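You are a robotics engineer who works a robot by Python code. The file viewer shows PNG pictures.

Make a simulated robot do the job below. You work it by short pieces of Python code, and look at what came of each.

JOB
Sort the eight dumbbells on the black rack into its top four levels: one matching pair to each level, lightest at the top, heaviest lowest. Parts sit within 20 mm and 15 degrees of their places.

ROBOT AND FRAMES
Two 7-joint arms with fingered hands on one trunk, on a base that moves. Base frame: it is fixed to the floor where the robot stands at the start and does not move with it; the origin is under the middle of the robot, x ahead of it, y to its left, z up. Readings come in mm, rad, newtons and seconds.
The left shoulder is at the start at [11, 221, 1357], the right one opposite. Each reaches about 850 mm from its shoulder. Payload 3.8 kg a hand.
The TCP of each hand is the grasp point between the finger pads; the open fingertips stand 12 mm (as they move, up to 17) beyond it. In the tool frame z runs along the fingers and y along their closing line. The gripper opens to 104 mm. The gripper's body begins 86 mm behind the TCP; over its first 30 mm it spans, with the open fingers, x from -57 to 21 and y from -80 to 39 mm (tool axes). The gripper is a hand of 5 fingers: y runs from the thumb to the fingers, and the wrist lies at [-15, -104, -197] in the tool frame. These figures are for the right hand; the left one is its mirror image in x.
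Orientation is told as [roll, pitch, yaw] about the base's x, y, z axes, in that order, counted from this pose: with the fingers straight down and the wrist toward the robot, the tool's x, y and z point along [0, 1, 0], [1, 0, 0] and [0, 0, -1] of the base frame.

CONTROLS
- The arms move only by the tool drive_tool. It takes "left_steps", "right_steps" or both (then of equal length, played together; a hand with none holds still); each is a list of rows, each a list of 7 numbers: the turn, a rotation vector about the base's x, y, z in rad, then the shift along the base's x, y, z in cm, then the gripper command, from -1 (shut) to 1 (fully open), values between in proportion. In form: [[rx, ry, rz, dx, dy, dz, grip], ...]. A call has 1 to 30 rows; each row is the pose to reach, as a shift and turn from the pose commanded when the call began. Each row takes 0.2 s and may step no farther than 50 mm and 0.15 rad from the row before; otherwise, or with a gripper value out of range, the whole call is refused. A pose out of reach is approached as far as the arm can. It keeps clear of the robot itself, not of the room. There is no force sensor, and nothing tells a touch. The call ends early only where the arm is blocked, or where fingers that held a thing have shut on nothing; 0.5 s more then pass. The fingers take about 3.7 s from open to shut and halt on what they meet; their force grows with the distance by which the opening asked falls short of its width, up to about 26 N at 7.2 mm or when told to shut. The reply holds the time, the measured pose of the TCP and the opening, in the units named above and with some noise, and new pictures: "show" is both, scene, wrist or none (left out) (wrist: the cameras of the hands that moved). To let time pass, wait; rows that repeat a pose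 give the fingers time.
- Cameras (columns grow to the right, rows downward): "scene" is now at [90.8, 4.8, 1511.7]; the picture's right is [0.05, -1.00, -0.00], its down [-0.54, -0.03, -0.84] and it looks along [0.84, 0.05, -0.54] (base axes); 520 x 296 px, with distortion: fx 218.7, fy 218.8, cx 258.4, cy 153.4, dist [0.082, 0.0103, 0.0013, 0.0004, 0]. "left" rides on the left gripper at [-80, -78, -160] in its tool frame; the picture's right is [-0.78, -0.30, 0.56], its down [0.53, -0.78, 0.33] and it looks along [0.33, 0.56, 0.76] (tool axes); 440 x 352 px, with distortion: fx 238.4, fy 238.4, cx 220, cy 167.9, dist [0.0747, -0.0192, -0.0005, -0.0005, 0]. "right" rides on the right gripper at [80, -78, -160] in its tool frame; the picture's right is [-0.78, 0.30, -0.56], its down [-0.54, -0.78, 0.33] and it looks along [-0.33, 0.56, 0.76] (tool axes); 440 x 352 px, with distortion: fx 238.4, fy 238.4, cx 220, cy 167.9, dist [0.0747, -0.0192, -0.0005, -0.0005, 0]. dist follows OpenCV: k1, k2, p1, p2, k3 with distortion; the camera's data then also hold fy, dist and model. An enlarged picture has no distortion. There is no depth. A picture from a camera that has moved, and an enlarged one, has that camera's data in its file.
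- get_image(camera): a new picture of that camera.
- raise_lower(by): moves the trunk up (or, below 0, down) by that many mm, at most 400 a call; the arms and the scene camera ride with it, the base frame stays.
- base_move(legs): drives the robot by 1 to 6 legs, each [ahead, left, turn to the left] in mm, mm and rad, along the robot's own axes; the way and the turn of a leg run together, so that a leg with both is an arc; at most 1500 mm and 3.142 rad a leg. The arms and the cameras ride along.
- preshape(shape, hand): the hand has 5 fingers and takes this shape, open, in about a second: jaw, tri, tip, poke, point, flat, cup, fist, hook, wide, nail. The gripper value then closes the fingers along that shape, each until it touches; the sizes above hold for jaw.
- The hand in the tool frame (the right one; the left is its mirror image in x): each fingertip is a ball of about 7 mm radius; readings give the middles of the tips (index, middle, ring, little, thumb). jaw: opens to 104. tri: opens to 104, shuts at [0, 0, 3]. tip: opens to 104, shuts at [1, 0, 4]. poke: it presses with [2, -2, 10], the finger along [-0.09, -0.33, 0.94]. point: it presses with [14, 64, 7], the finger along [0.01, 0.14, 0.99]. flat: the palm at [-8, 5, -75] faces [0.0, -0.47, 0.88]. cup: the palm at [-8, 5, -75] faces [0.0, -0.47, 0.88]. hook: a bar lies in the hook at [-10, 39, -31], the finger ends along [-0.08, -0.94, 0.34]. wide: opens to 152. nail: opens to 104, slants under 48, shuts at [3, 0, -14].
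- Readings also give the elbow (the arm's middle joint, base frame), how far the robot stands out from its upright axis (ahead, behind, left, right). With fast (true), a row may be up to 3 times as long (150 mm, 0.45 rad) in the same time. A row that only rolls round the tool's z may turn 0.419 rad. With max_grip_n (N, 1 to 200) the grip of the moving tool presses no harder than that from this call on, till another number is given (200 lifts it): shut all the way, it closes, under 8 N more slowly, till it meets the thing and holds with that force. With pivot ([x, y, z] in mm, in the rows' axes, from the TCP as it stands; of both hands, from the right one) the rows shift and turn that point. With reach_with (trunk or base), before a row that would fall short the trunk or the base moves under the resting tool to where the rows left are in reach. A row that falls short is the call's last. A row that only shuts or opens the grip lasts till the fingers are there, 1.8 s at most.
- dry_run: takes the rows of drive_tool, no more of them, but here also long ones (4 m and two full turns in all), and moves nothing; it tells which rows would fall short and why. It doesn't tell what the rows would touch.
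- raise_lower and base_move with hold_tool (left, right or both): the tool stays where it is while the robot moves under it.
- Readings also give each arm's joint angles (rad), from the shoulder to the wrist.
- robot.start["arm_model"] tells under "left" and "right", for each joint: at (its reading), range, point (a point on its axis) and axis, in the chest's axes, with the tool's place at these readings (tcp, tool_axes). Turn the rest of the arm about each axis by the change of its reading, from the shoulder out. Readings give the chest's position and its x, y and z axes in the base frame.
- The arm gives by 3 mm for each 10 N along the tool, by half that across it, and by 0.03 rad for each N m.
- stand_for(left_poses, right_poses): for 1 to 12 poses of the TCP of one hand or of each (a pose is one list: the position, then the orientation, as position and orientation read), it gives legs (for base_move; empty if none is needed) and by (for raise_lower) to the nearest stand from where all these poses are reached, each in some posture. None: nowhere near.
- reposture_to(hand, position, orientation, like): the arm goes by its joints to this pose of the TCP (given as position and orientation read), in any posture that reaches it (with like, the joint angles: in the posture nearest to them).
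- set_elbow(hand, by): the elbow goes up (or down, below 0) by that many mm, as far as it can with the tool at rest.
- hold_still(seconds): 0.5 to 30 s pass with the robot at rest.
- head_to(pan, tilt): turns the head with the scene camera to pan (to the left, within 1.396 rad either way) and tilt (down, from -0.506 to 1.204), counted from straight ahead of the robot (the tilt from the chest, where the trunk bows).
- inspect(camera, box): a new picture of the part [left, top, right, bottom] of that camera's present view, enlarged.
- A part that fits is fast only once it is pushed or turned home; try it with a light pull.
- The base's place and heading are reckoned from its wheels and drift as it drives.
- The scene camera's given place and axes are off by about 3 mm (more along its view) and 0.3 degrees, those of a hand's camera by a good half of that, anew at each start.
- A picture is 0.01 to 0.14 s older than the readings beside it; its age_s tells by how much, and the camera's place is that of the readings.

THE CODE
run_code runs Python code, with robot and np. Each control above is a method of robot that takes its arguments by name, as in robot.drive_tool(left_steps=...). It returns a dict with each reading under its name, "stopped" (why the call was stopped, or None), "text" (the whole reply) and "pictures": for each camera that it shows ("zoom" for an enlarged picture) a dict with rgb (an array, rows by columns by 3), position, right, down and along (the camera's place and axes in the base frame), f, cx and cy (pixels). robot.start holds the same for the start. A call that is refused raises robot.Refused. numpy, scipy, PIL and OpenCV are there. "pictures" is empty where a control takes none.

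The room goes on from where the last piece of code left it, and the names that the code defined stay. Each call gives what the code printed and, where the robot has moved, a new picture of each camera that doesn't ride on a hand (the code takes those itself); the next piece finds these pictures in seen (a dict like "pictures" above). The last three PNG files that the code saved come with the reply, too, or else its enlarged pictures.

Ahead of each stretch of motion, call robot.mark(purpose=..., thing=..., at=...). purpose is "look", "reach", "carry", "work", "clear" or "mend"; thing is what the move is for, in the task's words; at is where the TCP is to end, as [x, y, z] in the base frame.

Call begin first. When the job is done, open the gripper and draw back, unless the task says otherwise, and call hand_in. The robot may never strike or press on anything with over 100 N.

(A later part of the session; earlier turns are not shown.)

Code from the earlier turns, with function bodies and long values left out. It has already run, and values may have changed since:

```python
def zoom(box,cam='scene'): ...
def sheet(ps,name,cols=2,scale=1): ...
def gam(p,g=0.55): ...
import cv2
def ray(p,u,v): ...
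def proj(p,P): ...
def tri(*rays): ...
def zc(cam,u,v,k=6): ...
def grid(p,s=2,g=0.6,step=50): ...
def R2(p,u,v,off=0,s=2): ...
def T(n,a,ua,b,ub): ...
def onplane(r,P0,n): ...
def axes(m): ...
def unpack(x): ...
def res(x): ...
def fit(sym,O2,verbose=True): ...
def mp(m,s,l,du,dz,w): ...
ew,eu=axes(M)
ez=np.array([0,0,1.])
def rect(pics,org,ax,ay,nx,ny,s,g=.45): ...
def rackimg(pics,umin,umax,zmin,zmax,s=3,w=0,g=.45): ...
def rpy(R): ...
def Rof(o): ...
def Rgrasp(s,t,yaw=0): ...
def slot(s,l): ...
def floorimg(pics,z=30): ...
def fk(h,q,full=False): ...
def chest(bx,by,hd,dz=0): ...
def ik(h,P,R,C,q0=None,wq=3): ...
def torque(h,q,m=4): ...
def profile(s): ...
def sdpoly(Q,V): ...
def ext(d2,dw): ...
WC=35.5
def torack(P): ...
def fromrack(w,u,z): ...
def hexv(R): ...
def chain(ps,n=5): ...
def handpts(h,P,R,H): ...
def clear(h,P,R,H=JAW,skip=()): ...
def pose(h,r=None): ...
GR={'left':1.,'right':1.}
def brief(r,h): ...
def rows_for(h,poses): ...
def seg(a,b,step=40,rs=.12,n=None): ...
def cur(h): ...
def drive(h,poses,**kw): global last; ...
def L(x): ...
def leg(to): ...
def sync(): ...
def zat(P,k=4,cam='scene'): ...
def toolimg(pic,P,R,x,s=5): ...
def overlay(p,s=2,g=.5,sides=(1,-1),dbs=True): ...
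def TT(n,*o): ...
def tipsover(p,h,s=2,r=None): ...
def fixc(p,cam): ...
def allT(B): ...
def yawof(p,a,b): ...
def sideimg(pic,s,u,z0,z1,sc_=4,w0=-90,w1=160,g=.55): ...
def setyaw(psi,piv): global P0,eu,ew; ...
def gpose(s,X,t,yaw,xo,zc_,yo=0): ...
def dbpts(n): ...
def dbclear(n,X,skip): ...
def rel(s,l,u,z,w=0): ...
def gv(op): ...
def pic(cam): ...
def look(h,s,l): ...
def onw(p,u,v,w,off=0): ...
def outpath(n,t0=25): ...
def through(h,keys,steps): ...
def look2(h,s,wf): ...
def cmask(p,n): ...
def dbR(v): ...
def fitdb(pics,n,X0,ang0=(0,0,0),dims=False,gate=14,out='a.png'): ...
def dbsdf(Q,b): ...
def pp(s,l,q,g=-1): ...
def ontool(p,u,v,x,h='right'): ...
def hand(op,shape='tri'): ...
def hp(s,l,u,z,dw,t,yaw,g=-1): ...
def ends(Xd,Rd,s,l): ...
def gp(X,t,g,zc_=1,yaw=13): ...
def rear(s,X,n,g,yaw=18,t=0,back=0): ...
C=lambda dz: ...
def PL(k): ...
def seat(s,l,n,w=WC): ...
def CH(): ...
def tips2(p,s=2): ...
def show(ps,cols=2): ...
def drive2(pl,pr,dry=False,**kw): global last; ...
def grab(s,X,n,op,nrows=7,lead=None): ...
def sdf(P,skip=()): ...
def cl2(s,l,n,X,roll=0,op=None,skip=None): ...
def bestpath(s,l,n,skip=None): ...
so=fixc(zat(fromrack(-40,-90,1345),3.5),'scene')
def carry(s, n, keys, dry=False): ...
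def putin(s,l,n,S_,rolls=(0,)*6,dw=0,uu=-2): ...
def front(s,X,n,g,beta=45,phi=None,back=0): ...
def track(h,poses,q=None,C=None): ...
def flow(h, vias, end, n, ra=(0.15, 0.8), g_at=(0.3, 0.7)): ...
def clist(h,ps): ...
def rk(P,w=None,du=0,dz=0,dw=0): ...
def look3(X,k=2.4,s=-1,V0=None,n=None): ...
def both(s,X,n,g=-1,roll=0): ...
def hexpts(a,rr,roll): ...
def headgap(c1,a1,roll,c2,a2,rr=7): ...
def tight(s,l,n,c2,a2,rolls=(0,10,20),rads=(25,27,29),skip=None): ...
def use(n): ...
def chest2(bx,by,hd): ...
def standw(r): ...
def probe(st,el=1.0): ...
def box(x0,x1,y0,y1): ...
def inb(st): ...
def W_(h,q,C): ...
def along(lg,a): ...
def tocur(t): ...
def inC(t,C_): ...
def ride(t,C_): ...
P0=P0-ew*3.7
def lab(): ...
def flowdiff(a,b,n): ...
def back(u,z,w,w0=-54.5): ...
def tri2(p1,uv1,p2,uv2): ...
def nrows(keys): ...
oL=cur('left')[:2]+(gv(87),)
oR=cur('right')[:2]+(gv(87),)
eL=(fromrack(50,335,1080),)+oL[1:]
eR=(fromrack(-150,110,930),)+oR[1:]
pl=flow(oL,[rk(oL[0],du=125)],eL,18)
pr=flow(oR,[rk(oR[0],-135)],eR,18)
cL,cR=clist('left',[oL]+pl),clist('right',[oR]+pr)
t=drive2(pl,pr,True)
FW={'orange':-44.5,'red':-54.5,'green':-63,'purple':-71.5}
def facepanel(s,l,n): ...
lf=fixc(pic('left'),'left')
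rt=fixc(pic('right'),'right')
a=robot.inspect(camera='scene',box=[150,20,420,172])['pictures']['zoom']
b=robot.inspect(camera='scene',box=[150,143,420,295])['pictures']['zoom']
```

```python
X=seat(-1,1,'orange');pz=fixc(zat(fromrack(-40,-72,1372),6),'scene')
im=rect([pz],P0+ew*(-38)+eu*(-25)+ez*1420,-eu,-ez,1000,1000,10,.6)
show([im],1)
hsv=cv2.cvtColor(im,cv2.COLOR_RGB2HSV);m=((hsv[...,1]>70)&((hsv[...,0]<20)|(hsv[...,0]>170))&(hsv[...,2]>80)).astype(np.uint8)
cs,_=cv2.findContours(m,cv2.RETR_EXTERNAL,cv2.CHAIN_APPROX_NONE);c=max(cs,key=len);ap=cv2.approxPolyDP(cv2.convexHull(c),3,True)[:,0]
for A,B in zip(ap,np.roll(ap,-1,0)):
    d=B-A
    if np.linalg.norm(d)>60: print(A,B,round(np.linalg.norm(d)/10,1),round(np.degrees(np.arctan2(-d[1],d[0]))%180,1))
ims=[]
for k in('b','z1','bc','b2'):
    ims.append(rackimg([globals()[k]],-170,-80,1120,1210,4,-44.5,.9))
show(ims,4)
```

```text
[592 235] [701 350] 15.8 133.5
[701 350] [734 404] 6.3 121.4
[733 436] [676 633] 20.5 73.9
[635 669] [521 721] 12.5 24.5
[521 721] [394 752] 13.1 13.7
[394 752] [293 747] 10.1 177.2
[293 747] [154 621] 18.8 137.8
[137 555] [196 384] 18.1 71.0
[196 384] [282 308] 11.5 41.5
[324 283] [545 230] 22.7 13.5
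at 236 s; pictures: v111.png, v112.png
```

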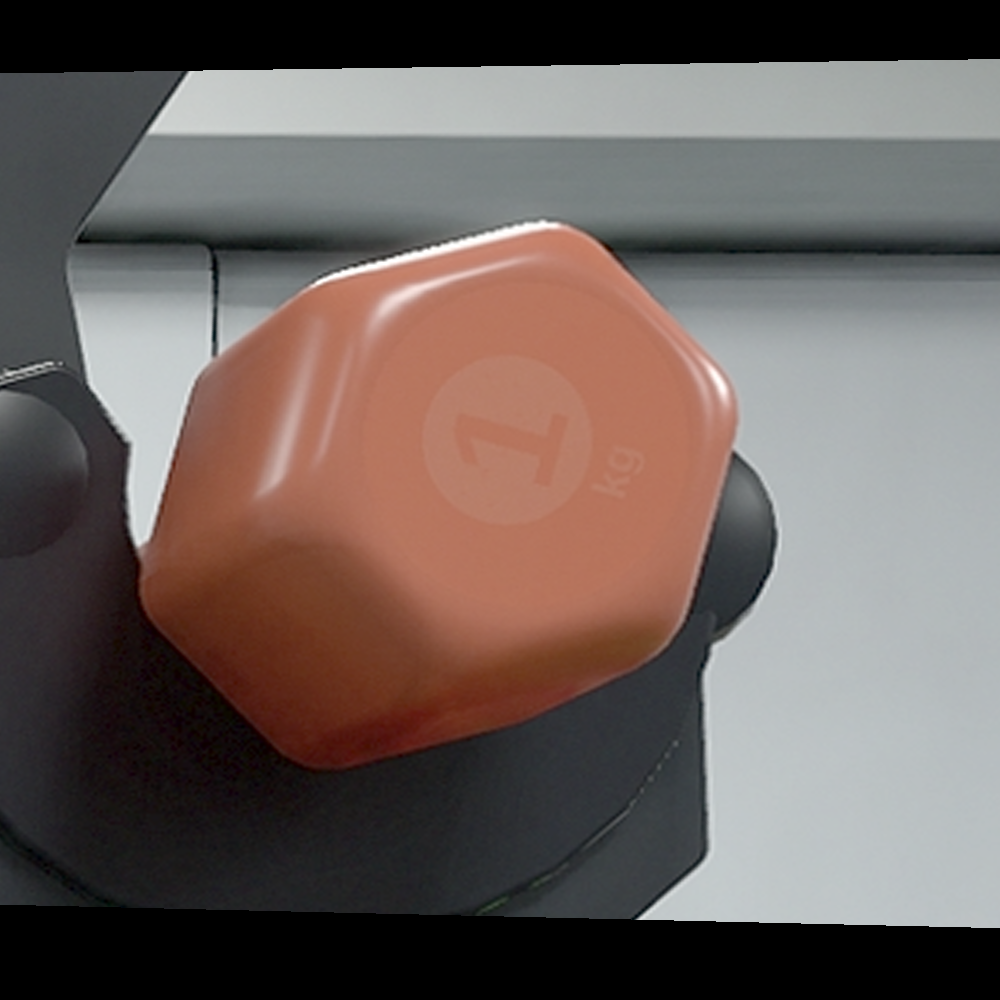

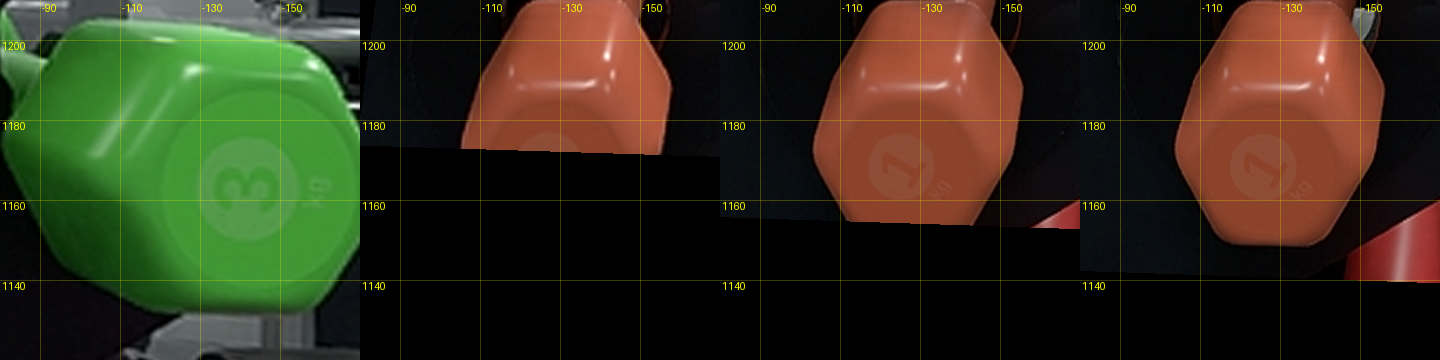

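```python
show([rackimg([p],-120,-30,1330,1420,5,w,.6) for p in(pz,so) for w in(-44.5,-40,-35)],3)
use('orange')
Xq=fromrack(WC,-77,1375.8)
for r0 in(13.6,13.6-60,13.6+60):
    G=both(1,Xq+eu*2,'orange',gv(68),roll=r0)['right'];G2=both(1,Xq+eu*2,'orange',gv(68),roll=r0-13.6)['right']
    ps=flow('right',[rk(G[0],-135)],G,22)
    print(r0,robot.dry_run(right_steps=rows_for('right',ps+[G2]))['text'][:400]);print(clist('right',ps))
```

```text
13.6 every row is in reach
right fingertips at the last pose, as now bent (base frame): [[615.0, -138.0, 1393.0], [616.0, -146.0, 1408.0], [550.0, -198.0, 1398.0], [543.0, -203.0, 1408.0], [601.0, -230.0, 1350.0]]
[87.3, 80.5, 74.2, 69.6, 67.7, 66.4, 68.5, 77.5, 81.6, 82.4, 87.4, 85.9, 77.2, 70.0, 66.1, 69.7, 57.1, 38.5, 22.6, 11.5, 6.7, 6.5]
-46.4 every row is in reach
right fingertips at the last pose, as now bent (base frame): [[609.0, -176.0, 1426.0], [608.0, -193.0, 1427.0], [548.0, -207.0, 1369.0], [541.0, -217.0, 1368.0], [608.0, -185.0, 1324.0]]
[87.3, 80.6, 74.3, 69.4, 67.9, 67.6, 71.5, 85.1, 83.1, 88.0, 99.0, 90.3, 89.7, 75.2, 66.5, 61.2, 55.7, 39.9, 24.7, 14.5, 10.2, 10.1]
73.6 every row is in reach
right fingertips at the last pose, as now bent (base frame): [[614.0, -147.0, 1343.0], [617.0, -138.0, 1357.0], [554.0, -168.0, 1405.0], [549.0, -162.0, 1416.0], [601.0, -229.0, 1402.0]]
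[87.3, 80.5, 74.2, 69.9, 67.8, 66.5, 67.4, 73.2, 83.3, 81.6, 89.1, 84.2, 73.9, 72.9, 75.1, 66.6, 55.4, 38.4, 22.5, 11.5, 6.6, 6.4]
at 236 s; pictures: scene, v113.png
```

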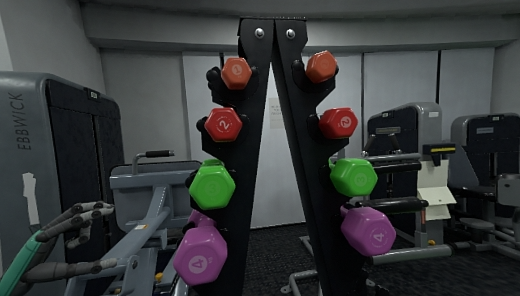

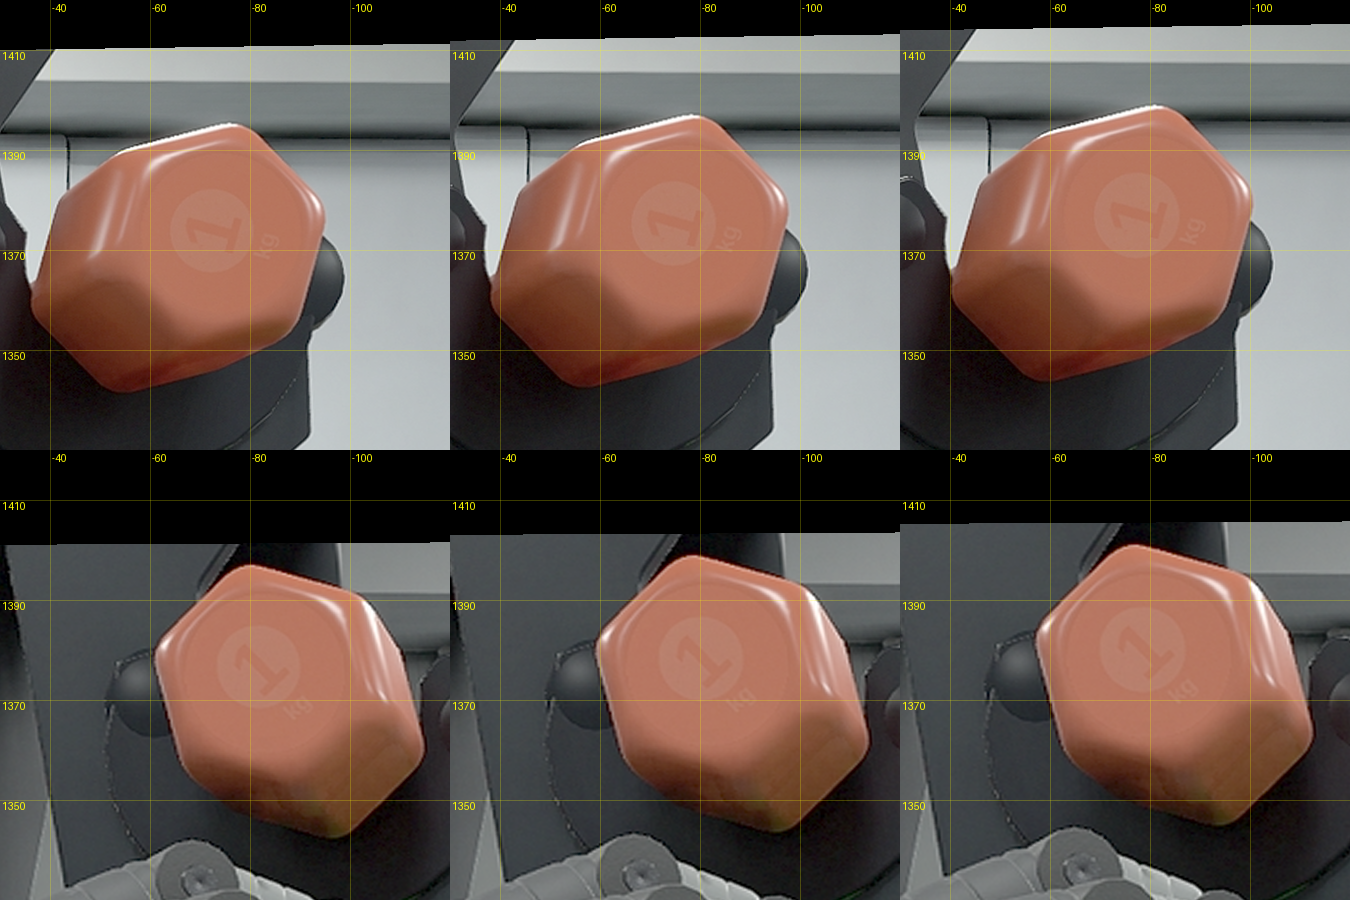

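```python
Xq=fromrack(WC+1,-74.2,1374.0)
G=both(1,Xq,'orange',gv(66),roll=-46.4)['right']
ps=flow('right',[rk(G[0],-135)],G,20)
print(clist('right',ps),max(np.linalg.norm(a[0]-b[0]) for a,b in zip(ps[1:],ps[:-1])))
t=robot.dry_run(right_steps=rows_for('right',ps))['text'];print(t[:30])
if t.startswith('every row'):
    robot.mark(purpose='mend',thing='orange 1 kg dumbbell (right, level 1), rolled in its cradle',at=L(G[0]))
    r=drive('right',ps)
    z_=fixc(robot.inspect(camera='right',box=[140,150,280,280])['pictures']['zoom'],'right');p2=fixc(zat(fromrack(-40,-72,1372),3),'scene')
    show([rackimg([z_],-130,-20,1320,1430,6,-42.5,.6),rackimg([p2],-130,-20,1320,1430,6,-42.5,.6)],2);show([grid(fixc(pic('right'),'right'))],1)
```

```text
[86.7, 79.3, 72.6, 68.6, 67.2, 68.5, 80.0, 83.8, 86.7, 99.3, 90.4, 86.5, 71.6, 64.1, 59.0, 45.0, 26.7, 14.4, 9.3, 9.2] 43.09042196770288
every row is in reach
right fi
t 240.0 stopped None pos [604.1, -184.4, 1373.8] rack [ -30.36  -76.59 1373.8 ] open 68.6 q [1.78, 0.48, -0.838, 1.613, 0.168, -0.358, 0.834]
  err [-0.18 -2.01 -0.29] [-2.  3. -4.] tips [[8.0, 39.6, 4.4], [-8.5, 40.7, 4.2], [-25.0, -7.3, -55.0], [-35.9, -8.4, -61.4], [0.4, -40.3, 2.6]]
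at 240 s; pictures: scene, v114.png, v115.png
```

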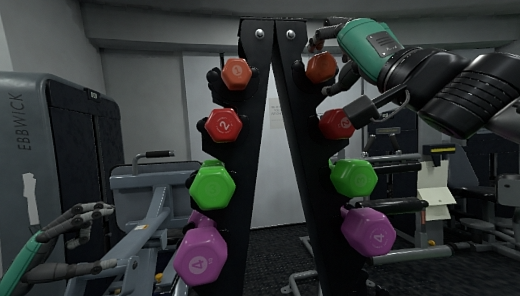

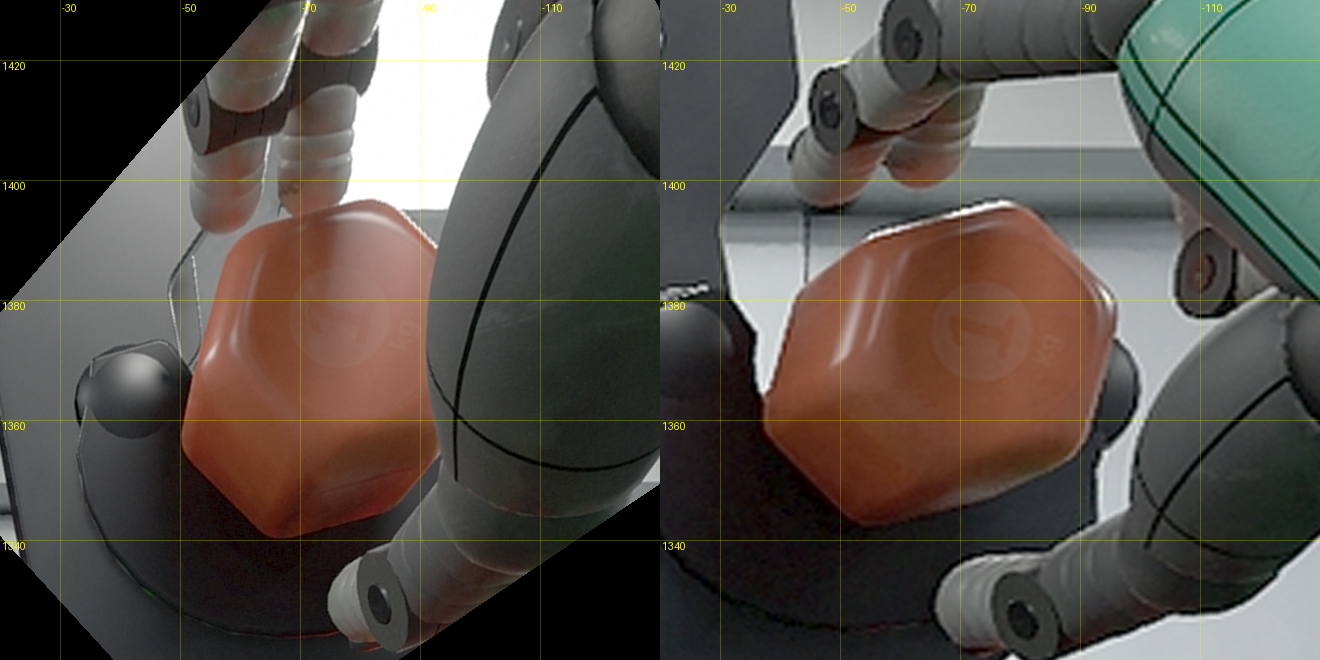

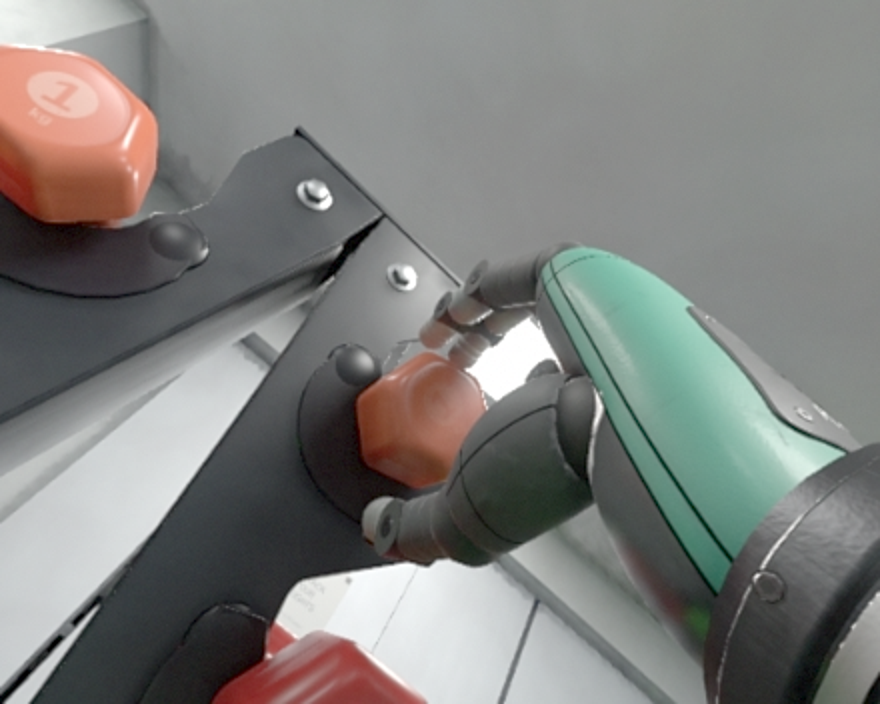

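```python
def hexroll(p):
    im=rect([p],P0+ew*(-38)+eu*(-25)+ez*1420,-eu,-ez,1000,1000,10,.6)
    hsv=cv2.cvtColor(im,cv2.COLOR_RGB2HSV);m=((hsv[...,1]>70)&((hsv[...,0]<20)|(hsv[...,0]>170))&(hsv[...,2]>70)).astype(np.uint8)
    cs,_=cv2.findContours(m,cv2.RETR_EXTERNAL,cv2.CHAIN_APPROX_NONE);c=max(cs,key=cv2.contourArea);ap=cv2.approxPolyDP(cv2.convexHull(c),3,True)[:,0]
    print([(round(float(np.linalg.norm(B-A))/10,1),round(float((np.degrees(np.arctan2(-(B-A)[1],(B-A)[0]))+30)%60-30),1)) for A,B in zip(ap,np.roll(ap,-1,0)) if np.linalg.norm(B-A)>120]);return im
r=robot.drive_tool(right_steps=rows_for('right',[G[:2]+(-1,)]),max_grip_n=12);last=r;GR['right']=-1;brief(r,'right')
p3=fixc(zat(fromrack(-40,-72,1372),5),'scene');i3=hexroll(p3)
if r['stopped'] is None and 30<r['right_opening']<48:
    ps=[both(1,Xq-eu*2.8*t,'orange',-1,roll=-46.4-12.5*t)['right'] for t in(.15,.38,.62,.85,1)]
    r=drive('right',ps)
    p4=fixc(zat(fromrack(-40,-72,1372),5),'scene');i4=hexroll(p4)
    show([cv2.resize(i,(700,700)) for i in(i3,i4)],2)
```

```text
t 242.1 stopped None pos [604.4, -184.1, 1374.2] rack [ -30.11  -76.25 1374.2 ] open 42.0 q [1.78, 0.478, -0.838, 1.611, 0.164, -0.36, 0.834]
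  err [ 0.12 -1.71  0.11] [-0.  2. -2.] tips [[8.8, 28.5, 3.7], [-8.8, 29.8, 4.5], [-24.6, -7.1, -60.0], [-35.9, -7.5, -66.1], [0.3, -28.0, 2.9]]
[(19.7, 15.0), (21.4, 17.1), (14.5, 6.7), (18.5, 15.0), (17.2, 9.6), (19.8, -1.8), (27.9, -3.5)]
t 243.4 stopped None pos [605.6, -186.3, 1375.2] rack [ -28.59  -78.25 1375.2 ] open 41.2 q [1.653, 0.351, -0.684, 1.644, 0.002, -0.49, 0.965]
  err [ 1.74 -1.13  1.19] [-1.  1.  3.] tips [[8.8, 28.5, 3.7], [-7.8, 29.1, 4.3], [-23.9, -4.3, -65.3], [-37.5, -4.9, -70.8], [0.3, -28.0, 2.9]]
[(19.4, -0.4), (21.2, 2.7), (30.7, 4.3), (18.4, 6.4), (23.6, -2.5), (16.8, -7.5), (20.8, -14.5)]
at 243 s; pictures: scene, v116.png
```

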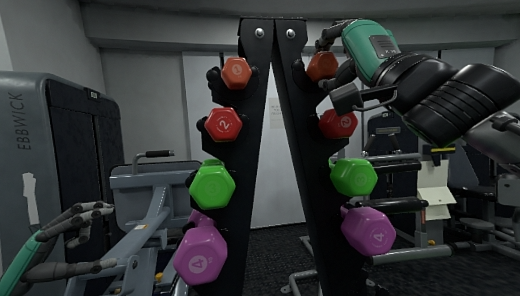

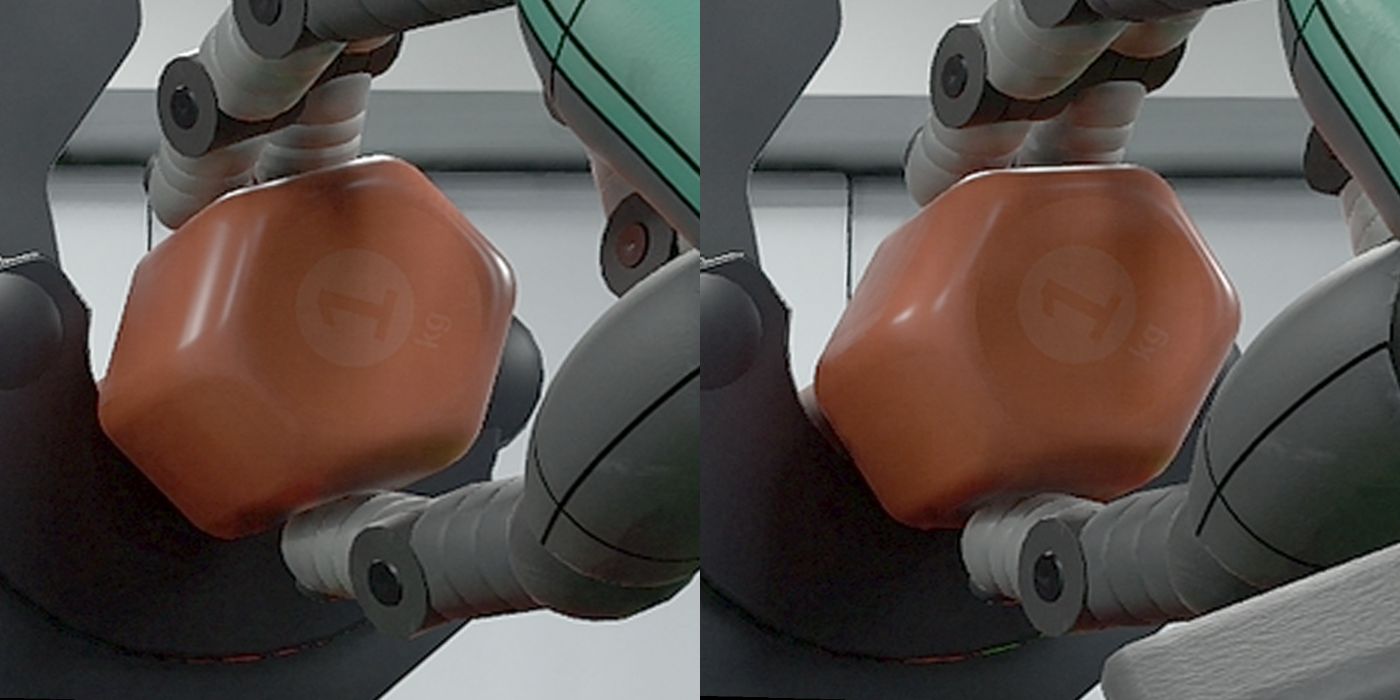

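```python
oR=cur('right')[:2]+(gv(68),)
eR=(fromrack(-140,-150,1270),)+oR[1:]
ps=flow(oR,[rk(oR[0],-115)],eR,14)
print(clist('right',[oR]+ps));t=robot.dry_run(right_steps=rows_for('right',ps))['text'];print(t[:200])
if t.startswith('every row'):
    robot.mark(purpose='clear',thing='orange 1 kg dumbbell (right, level 1)',at=L(eR[0]))
    r=drive('right',[oR])
    p5=fixc(zat(fromrack(-40,-72,1372),5),'scene');i5=hexroll(p5)
    if r['right_opening']>62:
        r=drive('right',ps)
        p6=fixc(zat(fromrack(-40,-72,1372),5),'scene');i6=hexroll(p6)
        show([cv2.resize(i,(700,700)) for i in(i5,i6)],2)
```

```text
[9.5, 9.5, 9.8, 13.9, 23.7, 38.6, 52.1, 56.6, 60.5, 64.5, 68.1, 72.6, 77.2, 76.5, 75.6]
every row is in reach
right fingertips at the last pose, as now bent (base frame): [[491.0, -233.0, 1298.0], [490.0, -250.0, 1299.0], [420.0, -264.0, 1265.0], [413.0, -275.0, 1266.0], [489.0, -243.0, 
t 245.1 stopped None pos [605.8, -186.7, 1375.0] rack [ -28.34  -78.61 1375.  ] open 69.0 q [1.653, 0.351, -0.684, 1.644, 0.002, -0.492, 0.965]
  err [ 1.94 -1.53  0.99] [2. 1. 2.] tips [[9.4, 41.0, 3.8], [-7.6, 40.9, 3.6], [-25.0, -7.0, -55.6], [-37.0, -8.1, -61.9], [-0.5, -42.1, 3.3]]
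[(19.5, -2.1), (21.7, 1.4), (27.1, 1.3), (17.2, 6.5), (23.4, -5.8), (20.4, -0.6)]
t 248.5 stopped None pos [487.2, -243.4, 1269.8] rack [-137.13 -152.4  1269.8 ] open 69.0 q [1.138, 0.757, -0.412, 2.157, 0.016, -0.422, 1.059]
  err [ 2.48 -2.8  -0.2 ] [1. 0. 6.] tips [[9.4, 41.0, 3.8], [-7.6, 40.9, 3.6], [-25.0, -7.0, -55.6], [-37.0, -8.1, -61.9], [-0.5, -42.1, 3.3]]
[(19.5, -2.8), (18.2, 1.5), (12.7, 22.1), (19.4, -0.6), (18.6, 8.7), (21.1, -2.6), (21.7, 1.8)]
at 248 s; pictures: scene, v117.png
```

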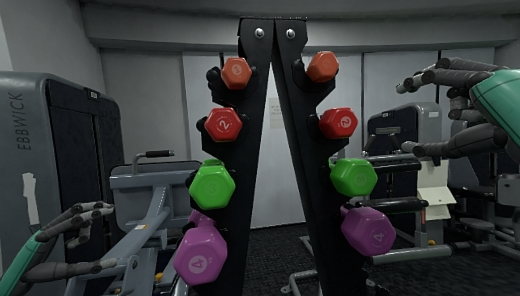

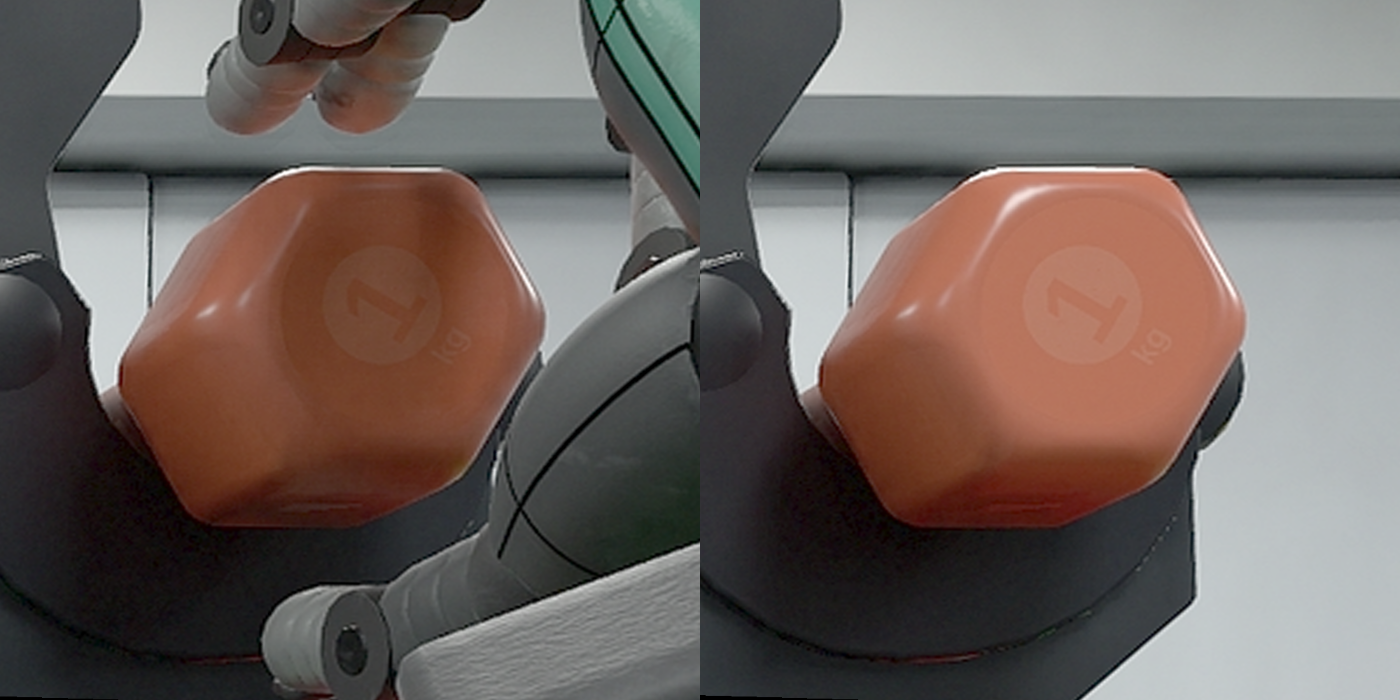

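```python
show([facepanel(s,l,n) for s in(1,-1) for l,n in((1,'orange'),(2,'red'),(3,'green'),(4,'purple'))],4)
show([cv2.resize(pic('scene')['rgb'],None,fx=2.5,fy=2.5,interpolation=cv2.INTER_CUBIC)],1)
```

```text
at 248 s; pictures: v118.png, v119.png
```

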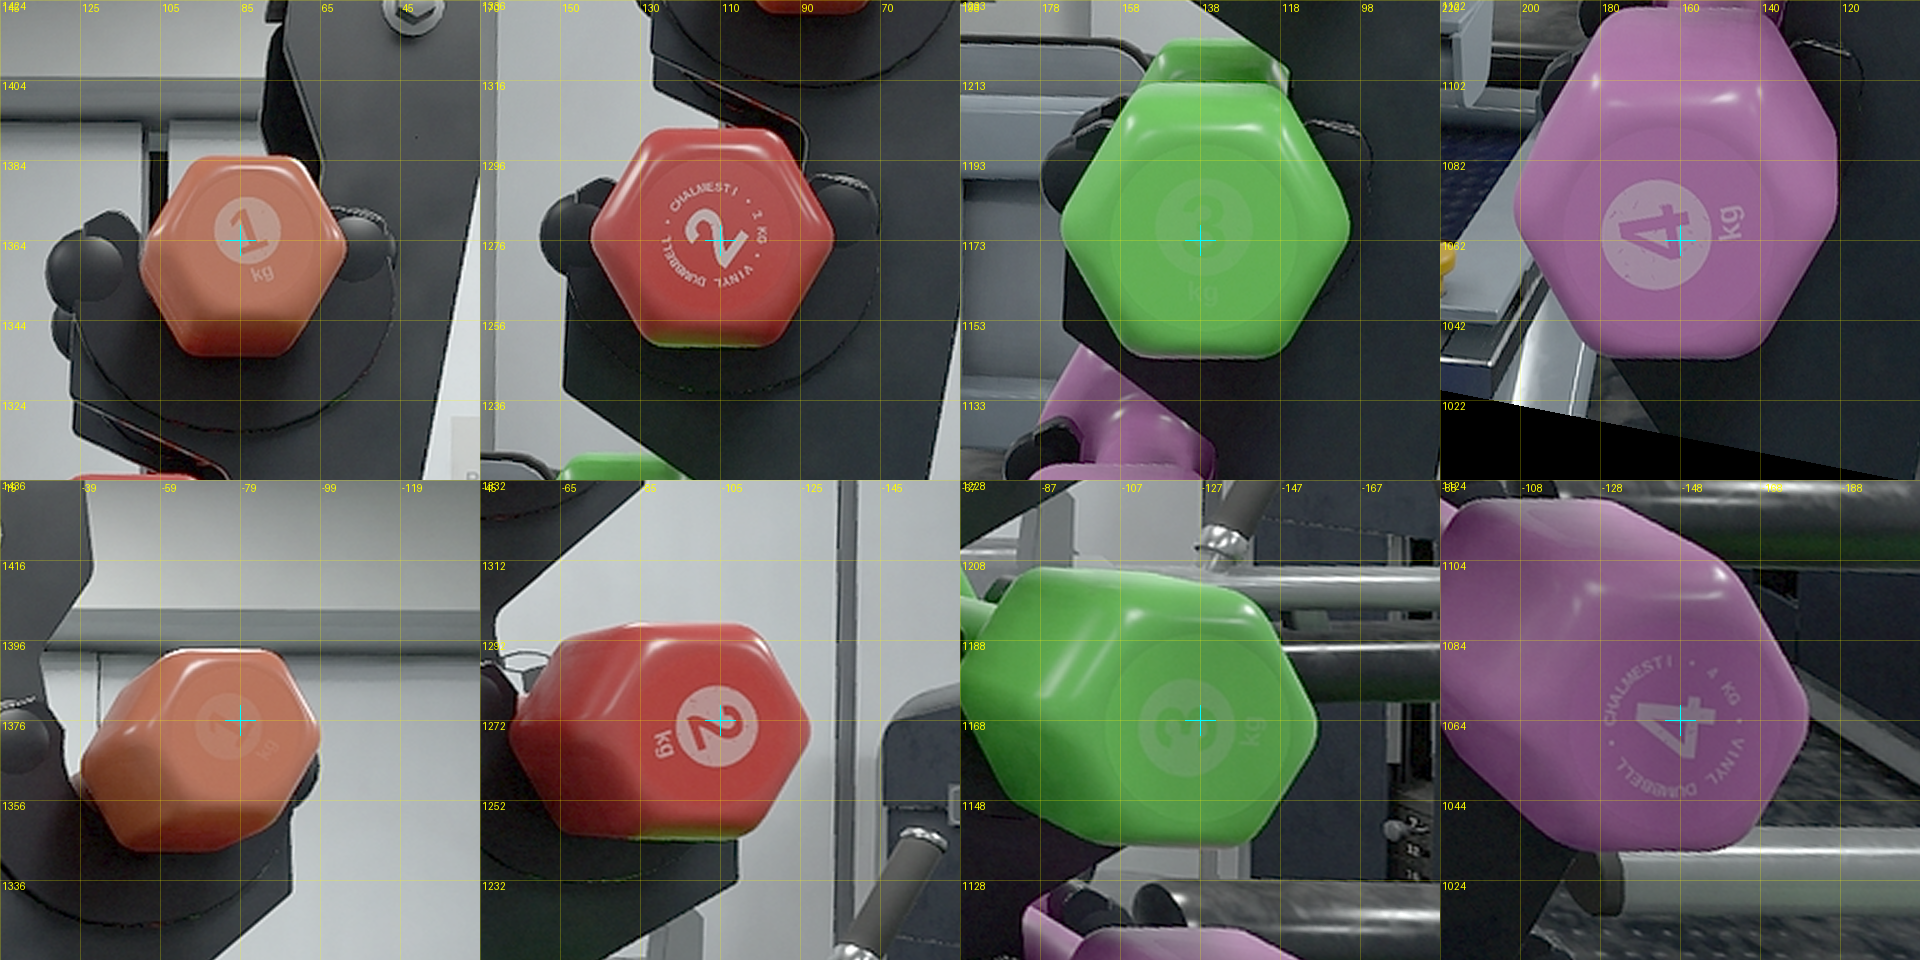

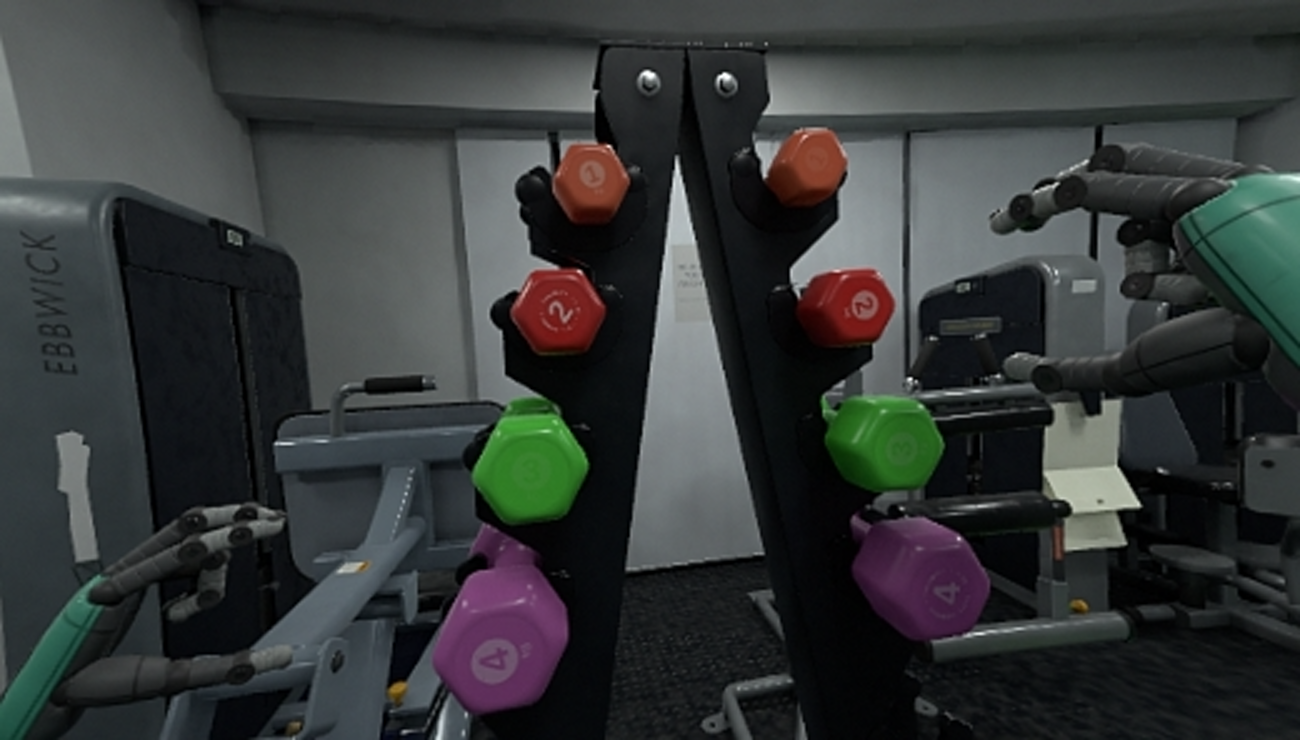

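Request:
hand_in()

```text
Handed in.
```

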